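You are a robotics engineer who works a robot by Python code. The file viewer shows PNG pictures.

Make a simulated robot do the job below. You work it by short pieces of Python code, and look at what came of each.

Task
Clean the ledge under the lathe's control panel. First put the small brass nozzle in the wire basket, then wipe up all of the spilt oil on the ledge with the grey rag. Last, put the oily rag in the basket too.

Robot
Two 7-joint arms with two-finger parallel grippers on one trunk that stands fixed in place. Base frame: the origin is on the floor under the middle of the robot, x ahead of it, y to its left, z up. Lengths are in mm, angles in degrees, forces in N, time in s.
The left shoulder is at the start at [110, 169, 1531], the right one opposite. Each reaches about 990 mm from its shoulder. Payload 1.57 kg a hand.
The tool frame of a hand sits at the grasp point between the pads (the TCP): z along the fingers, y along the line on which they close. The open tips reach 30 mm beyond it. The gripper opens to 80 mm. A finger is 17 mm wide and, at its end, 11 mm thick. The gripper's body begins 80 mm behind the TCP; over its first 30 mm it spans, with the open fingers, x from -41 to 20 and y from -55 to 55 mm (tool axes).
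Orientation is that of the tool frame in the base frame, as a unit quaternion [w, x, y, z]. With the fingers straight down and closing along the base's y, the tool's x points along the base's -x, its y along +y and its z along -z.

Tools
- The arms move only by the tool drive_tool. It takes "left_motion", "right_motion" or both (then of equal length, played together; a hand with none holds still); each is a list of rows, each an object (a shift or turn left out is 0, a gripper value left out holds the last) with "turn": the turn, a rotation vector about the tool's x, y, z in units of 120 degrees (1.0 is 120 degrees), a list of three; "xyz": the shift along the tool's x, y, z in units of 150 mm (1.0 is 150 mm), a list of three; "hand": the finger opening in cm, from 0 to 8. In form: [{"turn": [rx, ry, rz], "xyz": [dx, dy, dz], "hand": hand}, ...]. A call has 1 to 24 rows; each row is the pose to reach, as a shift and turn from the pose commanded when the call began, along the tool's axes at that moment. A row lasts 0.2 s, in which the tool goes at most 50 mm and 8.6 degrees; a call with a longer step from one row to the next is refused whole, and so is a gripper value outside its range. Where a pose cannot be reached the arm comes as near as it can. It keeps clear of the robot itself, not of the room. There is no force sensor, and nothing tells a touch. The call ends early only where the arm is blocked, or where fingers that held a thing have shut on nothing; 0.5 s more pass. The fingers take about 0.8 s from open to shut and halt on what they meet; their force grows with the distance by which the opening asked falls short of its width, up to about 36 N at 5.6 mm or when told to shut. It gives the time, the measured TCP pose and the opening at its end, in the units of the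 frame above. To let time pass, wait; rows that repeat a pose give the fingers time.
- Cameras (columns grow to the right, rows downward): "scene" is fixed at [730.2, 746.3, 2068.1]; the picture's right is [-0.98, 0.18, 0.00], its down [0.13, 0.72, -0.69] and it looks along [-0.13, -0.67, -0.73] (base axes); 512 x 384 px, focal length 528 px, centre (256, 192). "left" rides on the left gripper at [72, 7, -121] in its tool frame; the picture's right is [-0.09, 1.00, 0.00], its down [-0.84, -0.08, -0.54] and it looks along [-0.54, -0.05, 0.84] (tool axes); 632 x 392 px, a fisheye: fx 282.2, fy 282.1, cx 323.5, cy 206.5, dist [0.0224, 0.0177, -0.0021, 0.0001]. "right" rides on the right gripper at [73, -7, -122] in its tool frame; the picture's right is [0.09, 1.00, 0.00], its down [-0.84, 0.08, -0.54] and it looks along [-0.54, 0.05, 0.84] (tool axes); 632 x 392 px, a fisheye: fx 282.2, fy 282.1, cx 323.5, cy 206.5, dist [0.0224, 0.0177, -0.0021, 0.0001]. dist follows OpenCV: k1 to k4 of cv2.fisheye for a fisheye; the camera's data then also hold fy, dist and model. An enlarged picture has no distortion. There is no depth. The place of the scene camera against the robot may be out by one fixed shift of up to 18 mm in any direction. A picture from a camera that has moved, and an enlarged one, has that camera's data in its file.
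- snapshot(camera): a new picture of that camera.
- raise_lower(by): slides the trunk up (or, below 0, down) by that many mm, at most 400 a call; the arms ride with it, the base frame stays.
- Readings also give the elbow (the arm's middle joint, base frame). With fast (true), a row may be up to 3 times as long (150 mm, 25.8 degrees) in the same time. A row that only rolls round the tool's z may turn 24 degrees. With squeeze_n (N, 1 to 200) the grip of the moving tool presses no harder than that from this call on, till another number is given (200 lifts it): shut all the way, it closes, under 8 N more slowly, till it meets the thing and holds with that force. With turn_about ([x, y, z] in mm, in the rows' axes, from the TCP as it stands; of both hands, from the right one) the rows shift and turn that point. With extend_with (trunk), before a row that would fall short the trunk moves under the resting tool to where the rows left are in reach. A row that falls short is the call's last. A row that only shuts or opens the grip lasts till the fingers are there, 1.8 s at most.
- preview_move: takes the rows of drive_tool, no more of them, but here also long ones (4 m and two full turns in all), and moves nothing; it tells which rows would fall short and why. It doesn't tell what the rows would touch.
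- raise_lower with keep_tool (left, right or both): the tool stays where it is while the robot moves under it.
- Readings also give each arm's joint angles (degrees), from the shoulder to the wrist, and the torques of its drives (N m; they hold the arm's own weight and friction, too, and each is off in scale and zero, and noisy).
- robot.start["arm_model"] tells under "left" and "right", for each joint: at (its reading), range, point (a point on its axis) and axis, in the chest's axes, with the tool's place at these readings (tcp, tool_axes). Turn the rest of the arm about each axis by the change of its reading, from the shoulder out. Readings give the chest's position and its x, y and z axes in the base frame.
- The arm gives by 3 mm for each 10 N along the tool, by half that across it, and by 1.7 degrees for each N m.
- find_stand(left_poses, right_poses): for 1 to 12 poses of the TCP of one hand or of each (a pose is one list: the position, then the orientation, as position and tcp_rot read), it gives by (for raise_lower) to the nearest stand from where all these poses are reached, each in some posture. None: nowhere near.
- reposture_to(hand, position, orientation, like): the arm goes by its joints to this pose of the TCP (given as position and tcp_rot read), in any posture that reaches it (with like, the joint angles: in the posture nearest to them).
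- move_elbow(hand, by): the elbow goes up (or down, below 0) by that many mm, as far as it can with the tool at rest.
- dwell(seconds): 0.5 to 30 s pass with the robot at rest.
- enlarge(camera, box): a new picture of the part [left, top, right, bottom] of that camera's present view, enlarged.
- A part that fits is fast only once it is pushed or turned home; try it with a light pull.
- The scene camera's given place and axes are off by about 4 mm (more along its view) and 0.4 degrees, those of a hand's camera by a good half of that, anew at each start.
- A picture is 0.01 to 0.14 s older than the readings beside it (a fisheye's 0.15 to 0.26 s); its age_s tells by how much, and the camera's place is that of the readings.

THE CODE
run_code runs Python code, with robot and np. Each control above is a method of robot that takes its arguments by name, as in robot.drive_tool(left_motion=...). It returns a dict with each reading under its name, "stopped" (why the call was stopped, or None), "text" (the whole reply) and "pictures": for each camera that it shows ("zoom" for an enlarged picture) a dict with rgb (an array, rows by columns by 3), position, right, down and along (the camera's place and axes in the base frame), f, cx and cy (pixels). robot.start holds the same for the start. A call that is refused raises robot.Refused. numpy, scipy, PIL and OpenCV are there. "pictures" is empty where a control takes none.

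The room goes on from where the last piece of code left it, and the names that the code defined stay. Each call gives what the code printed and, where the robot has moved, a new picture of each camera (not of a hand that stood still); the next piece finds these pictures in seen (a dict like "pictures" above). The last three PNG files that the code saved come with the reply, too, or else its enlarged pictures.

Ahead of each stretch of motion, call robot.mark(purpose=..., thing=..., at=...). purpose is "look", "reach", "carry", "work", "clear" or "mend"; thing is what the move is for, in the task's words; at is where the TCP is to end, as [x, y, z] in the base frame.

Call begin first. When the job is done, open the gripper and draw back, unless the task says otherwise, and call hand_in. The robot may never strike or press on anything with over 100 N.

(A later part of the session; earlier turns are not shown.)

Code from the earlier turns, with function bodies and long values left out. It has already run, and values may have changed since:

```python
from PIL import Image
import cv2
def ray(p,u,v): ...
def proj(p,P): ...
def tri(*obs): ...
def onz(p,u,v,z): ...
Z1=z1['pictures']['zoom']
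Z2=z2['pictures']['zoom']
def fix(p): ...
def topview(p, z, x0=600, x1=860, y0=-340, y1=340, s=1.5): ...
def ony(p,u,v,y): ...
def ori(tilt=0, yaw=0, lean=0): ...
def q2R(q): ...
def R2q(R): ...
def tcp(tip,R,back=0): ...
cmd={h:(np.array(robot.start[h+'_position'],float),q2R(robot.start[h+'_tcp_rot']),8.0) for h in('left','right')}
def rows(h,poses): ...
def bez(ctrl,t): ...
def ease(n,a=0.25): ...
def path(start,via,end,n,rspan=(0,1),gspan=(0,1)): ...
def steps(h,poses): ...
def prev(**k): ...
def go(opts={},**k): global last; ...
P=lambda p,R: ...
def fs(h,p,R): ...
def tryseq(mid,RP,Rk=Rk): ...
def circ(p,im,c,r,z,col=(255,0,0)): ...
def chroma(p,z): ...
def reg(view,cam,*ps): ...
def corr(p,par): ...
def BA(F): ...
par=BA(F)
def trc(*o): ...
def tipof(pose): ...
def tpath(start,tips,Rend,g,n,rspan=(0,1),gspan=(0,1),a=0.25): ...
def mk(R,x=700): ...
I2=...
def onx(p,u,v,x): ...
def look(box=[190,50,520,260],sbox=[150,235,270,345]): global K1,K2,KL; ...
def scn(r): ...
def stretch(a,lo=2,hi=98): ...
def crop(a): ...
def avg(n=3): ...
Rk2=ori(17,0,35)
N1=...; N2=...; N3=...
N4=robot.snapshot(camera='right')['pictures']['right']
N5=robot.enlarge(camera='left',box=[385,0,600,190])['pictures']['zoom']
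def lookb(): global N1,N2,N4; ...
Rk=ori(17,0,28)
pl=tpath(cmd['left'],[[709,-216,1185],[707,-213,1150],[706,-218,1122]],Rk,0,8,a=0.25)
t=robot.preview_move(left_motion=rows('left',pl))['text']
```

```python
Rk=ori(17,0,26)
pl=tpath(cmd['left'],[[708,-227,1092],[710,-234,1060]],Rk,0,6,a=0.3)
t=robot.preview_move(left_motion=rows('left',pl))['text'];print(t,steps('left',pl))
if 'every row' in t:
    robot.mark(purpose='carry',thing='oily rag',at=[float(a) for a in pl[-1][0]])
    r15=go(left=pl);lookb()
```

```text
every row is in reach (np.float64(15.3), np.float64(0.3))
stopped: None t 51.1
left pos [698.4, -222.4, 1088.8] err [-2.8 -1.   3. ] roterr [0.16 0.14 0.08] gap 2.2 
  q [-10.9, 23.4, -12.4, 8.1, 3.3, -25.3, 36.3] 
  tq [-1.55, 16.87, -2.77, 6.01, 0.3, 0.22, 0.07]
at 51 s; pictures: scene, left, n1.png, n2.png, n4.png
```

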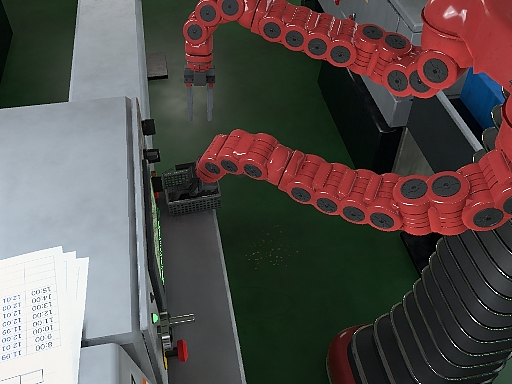

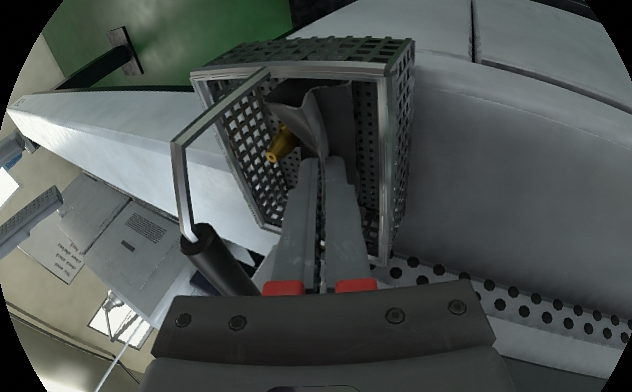

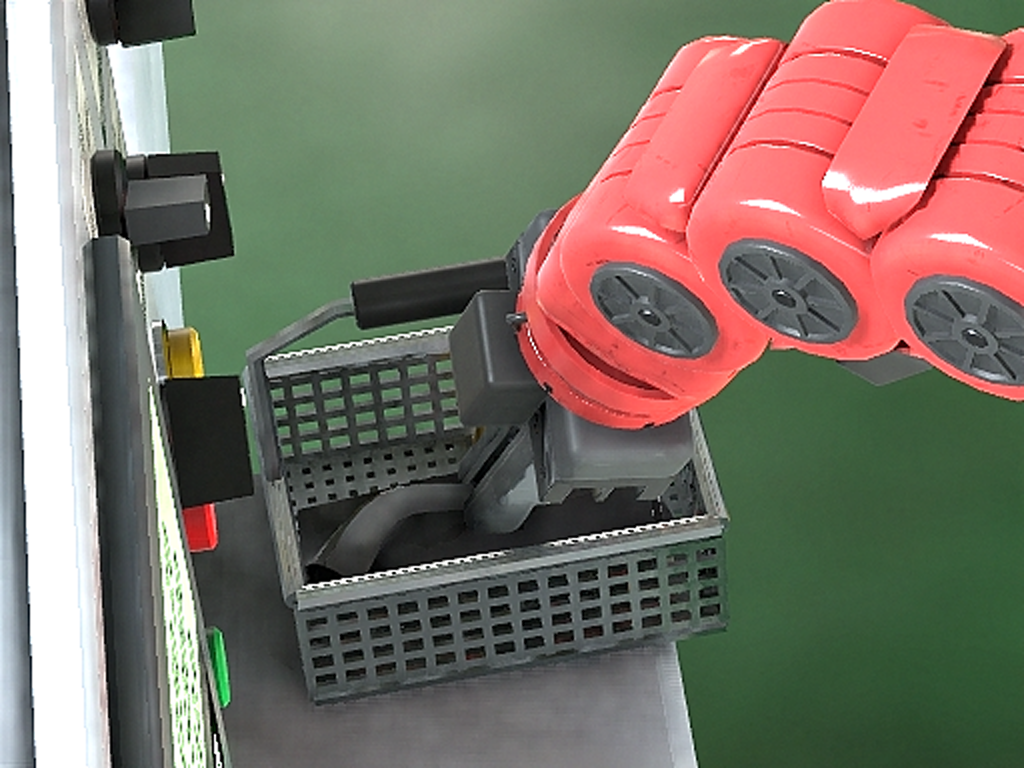

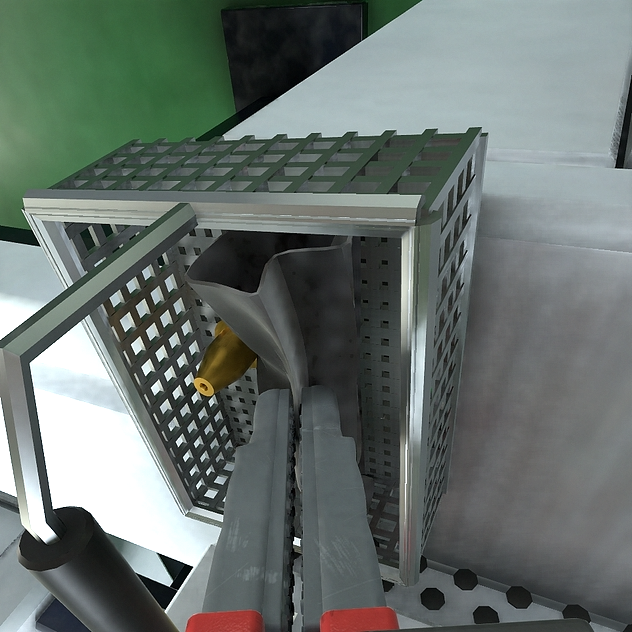

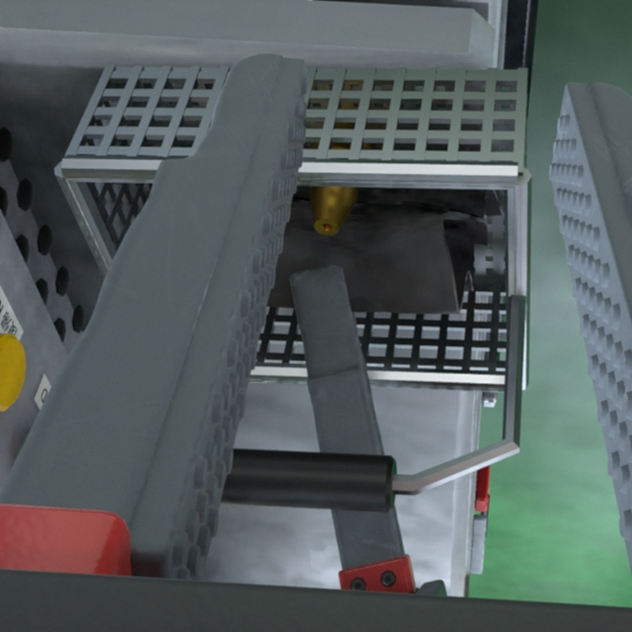

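```python
st=(cmd['left'][0],Rk,1.8)
T0=tipof(st);ax=Rk.apply([0,0,-1])
pl=[st]+tpath(st,[T0+35*ax,T0+75*ax],Rk,1.8,5,a=0.35)
t=robot.preview_move(left_motion=rows('left',pl))['text'];print(t,steps('left',pl))
if 'every row' in t:
    robot.mark(purpose='clear',thing='oily rag',at=[float(a) for a in pl[-1][0]])
    r16=go(left=pl);lookb()
```

```text
every row is in reach (np.float64(23.1), np.float64(0.0))
stopped: None t 52.9
left pos [677.7, -190.9, 1152.1] err [-1.6 -0.9  1.9] roterr [-0.1  -0.08  0.21] gap 18.2 
  q [-10.6, 20.4, -13.5, 16.5, -0.8, -33.6, 35.0] 
  tq [-0.3, 16.42, -3.08, 5.63, 0.41, 0.44, 0.05]
at 53 s; pictures: scene, left, n1.png, n2.png, n4.png
```

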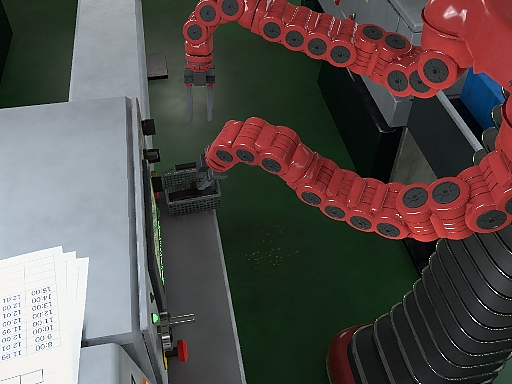

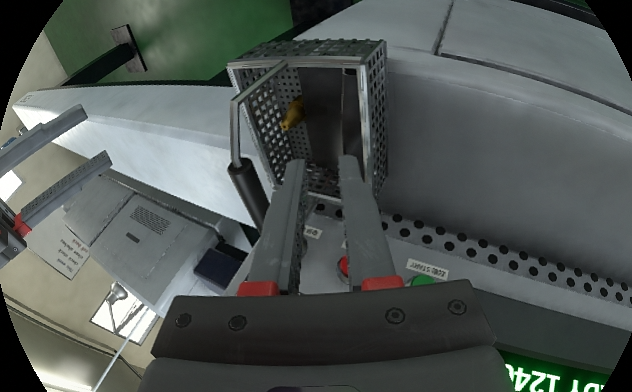

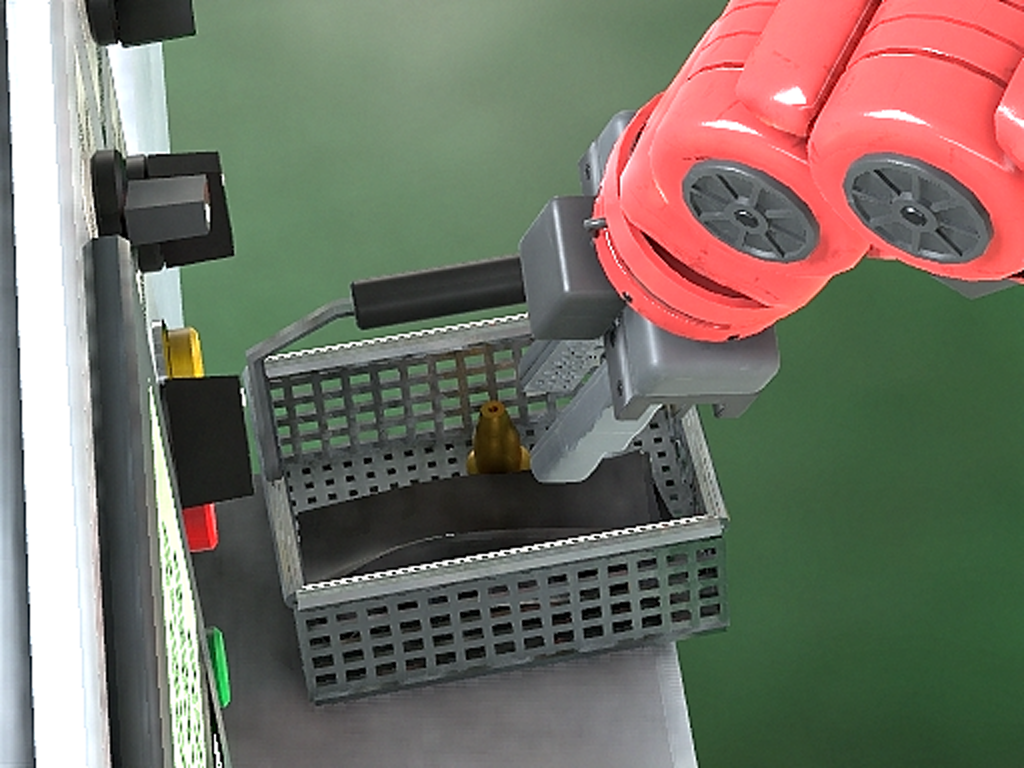

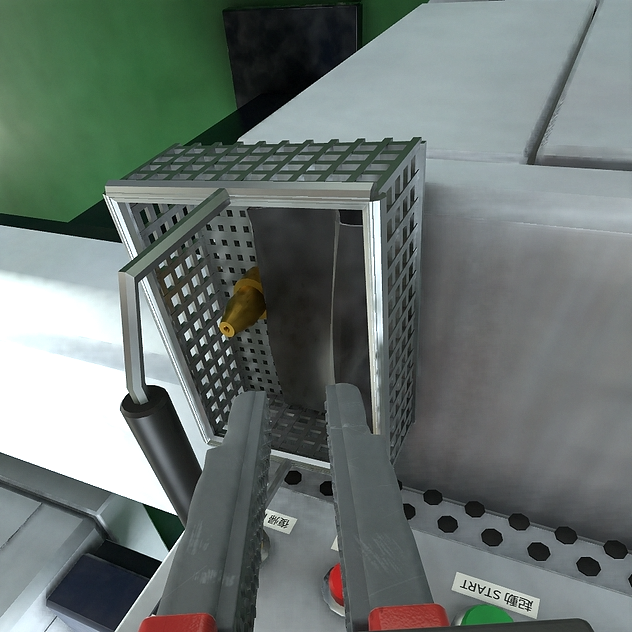

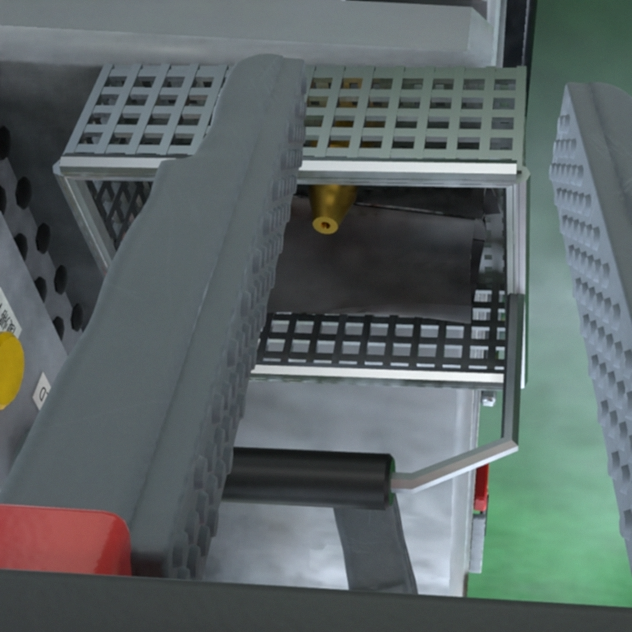

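```python
Rf=ori(10,0,12)
pl=tpath(cmd['left'],[[668,-160,1175],[645,-80,1215]],Rf,8.0,6,gspan=(0.2,1),a=0.35)
t=robot.preview_move(left_motion=rows('left',pl))['text'];print(t,steps('left',pl))
if 'every row' in t:
    robot.mark(purpose='clear',thing='wire basket',at=[float(a) for a in pl[-1][0]])
    r17=go(left=pl)
    Q1=robot.enlarge(camera='scene',box=[130,230,290,384])['pictures']['zoom']
    Q2=robot.enlarge(camera='scene',box=[130,130,270,250])['pictures']['zoom']
    Image.fromarray(np.clip(1.3*np.vstack([np.hstack([Z1['rgb'],Q1['rgb']]),np.hstack([Z2['rgb'],Q2['rgb']])]),0,255).astype(np.uint8)).save('final.png')
    Q3=robot.snapshot(camera='left')['pictures']['left'];Q3['cam']='L'
    Q4=fix(robot.enlarge(camera='scene',box=[130,205,290,384])['pictures']['zoom']);Q4['cam']='S'
    Image.fromarray(np.clip((np.vstack([topview(corr(p,par),1028) for p in (Q3,Q4)]).astype(float)-30)*2.3,0,255).astype(np.uint8)).save('top.png')
    Q5=fix(robot.enlarge(camera='scene',box=[150,140,240,220])['pictures']['zoom'])
    Image.fromarray(np.clip(1.6*np.hstack([I2['rgb'],Q5['rgb']]),0,255).astype(np.uint8)).save('bk.png')
```

```text
every row is in reach (np.float64(40.9), np.float64(2.6))
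stopped: None t 54.9
left pos [639.1, -74.4, 1247.8] err [-0.7 -0.5  3.9] roterr [-0.24  0.23  0.29] gap 79.7 
  q [27.6, 27.7, -34.5, 11.7, -4.3, -39.5, 39.2] 
  tq [-1.45, 10.33, -1.79, 4.69, 0.21, 0.11, 0.0]
at 55 s; pictures: scene, left, final.png, top.png, bk.png
```

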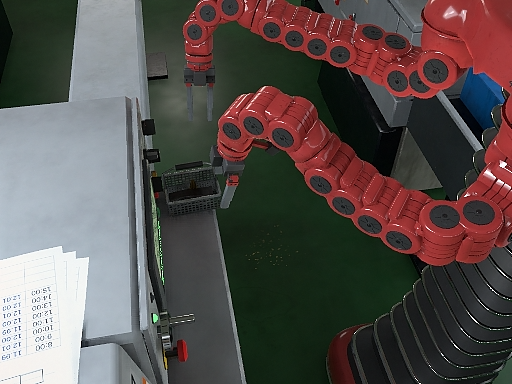

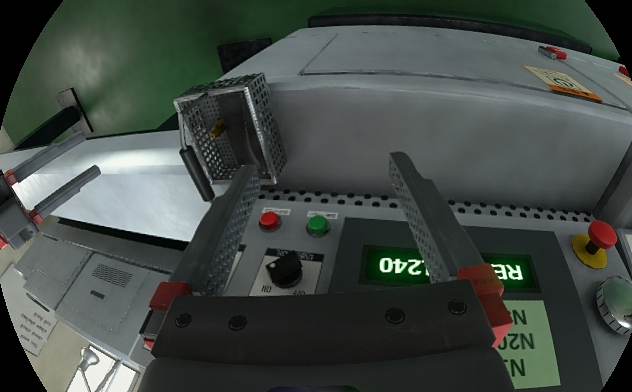

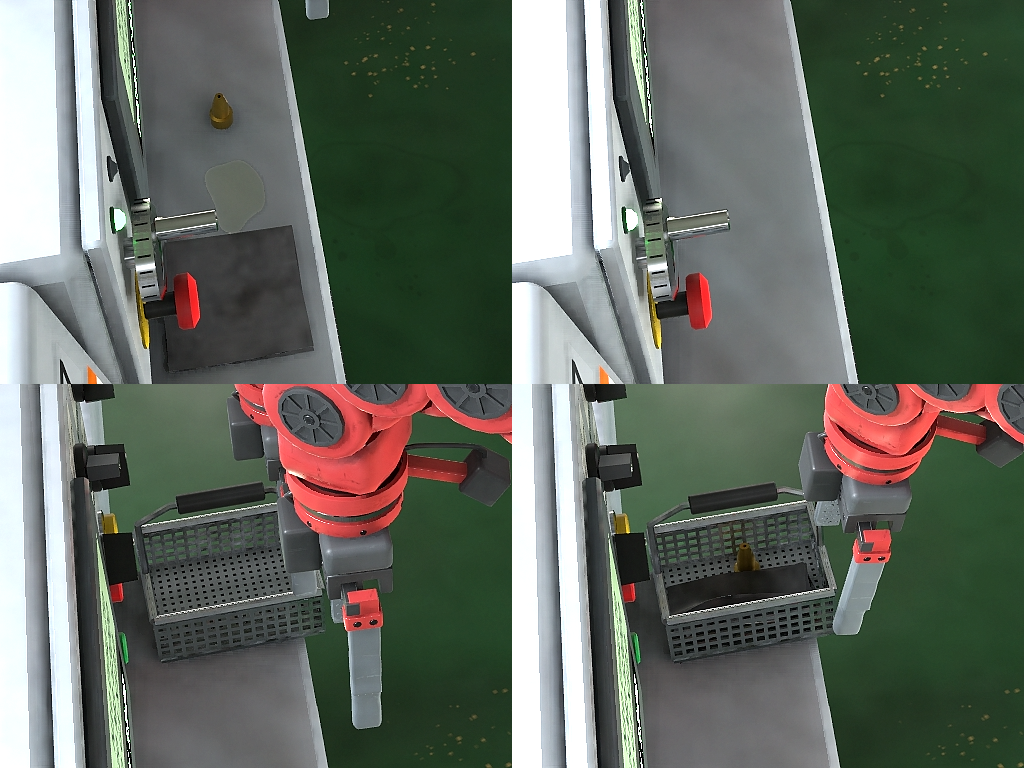

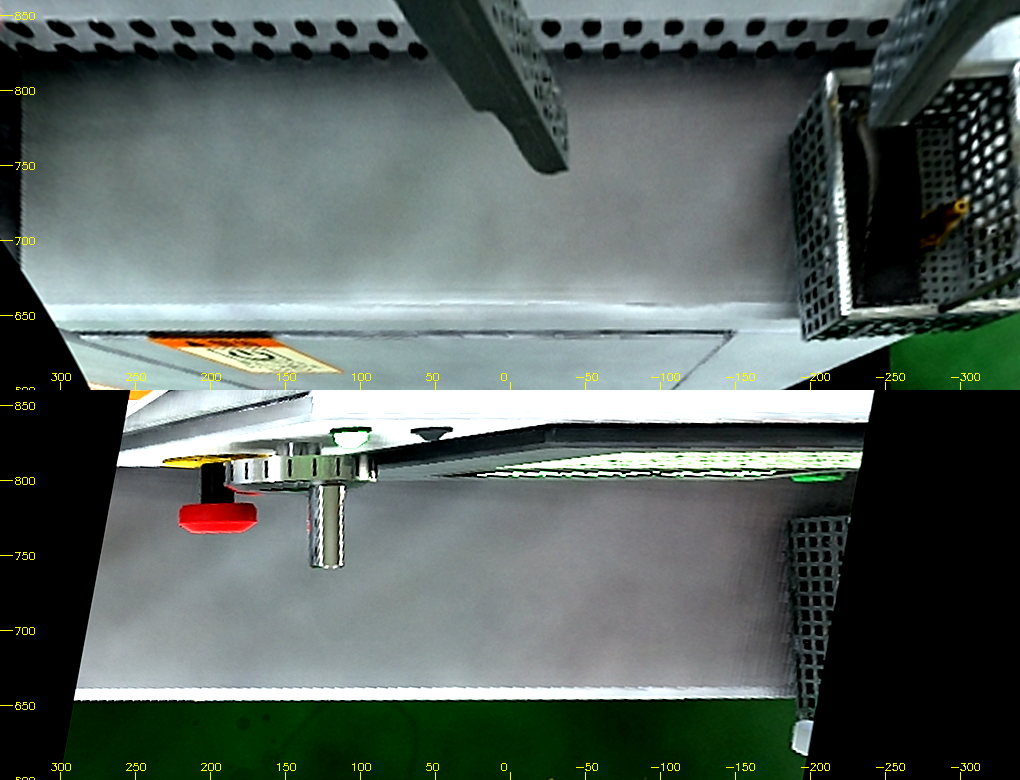

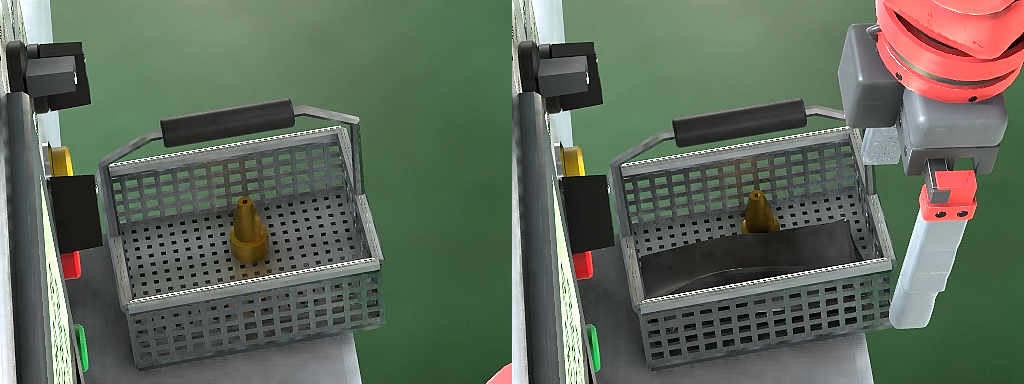

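Request:
hand_in()

```text
Handed in.
```

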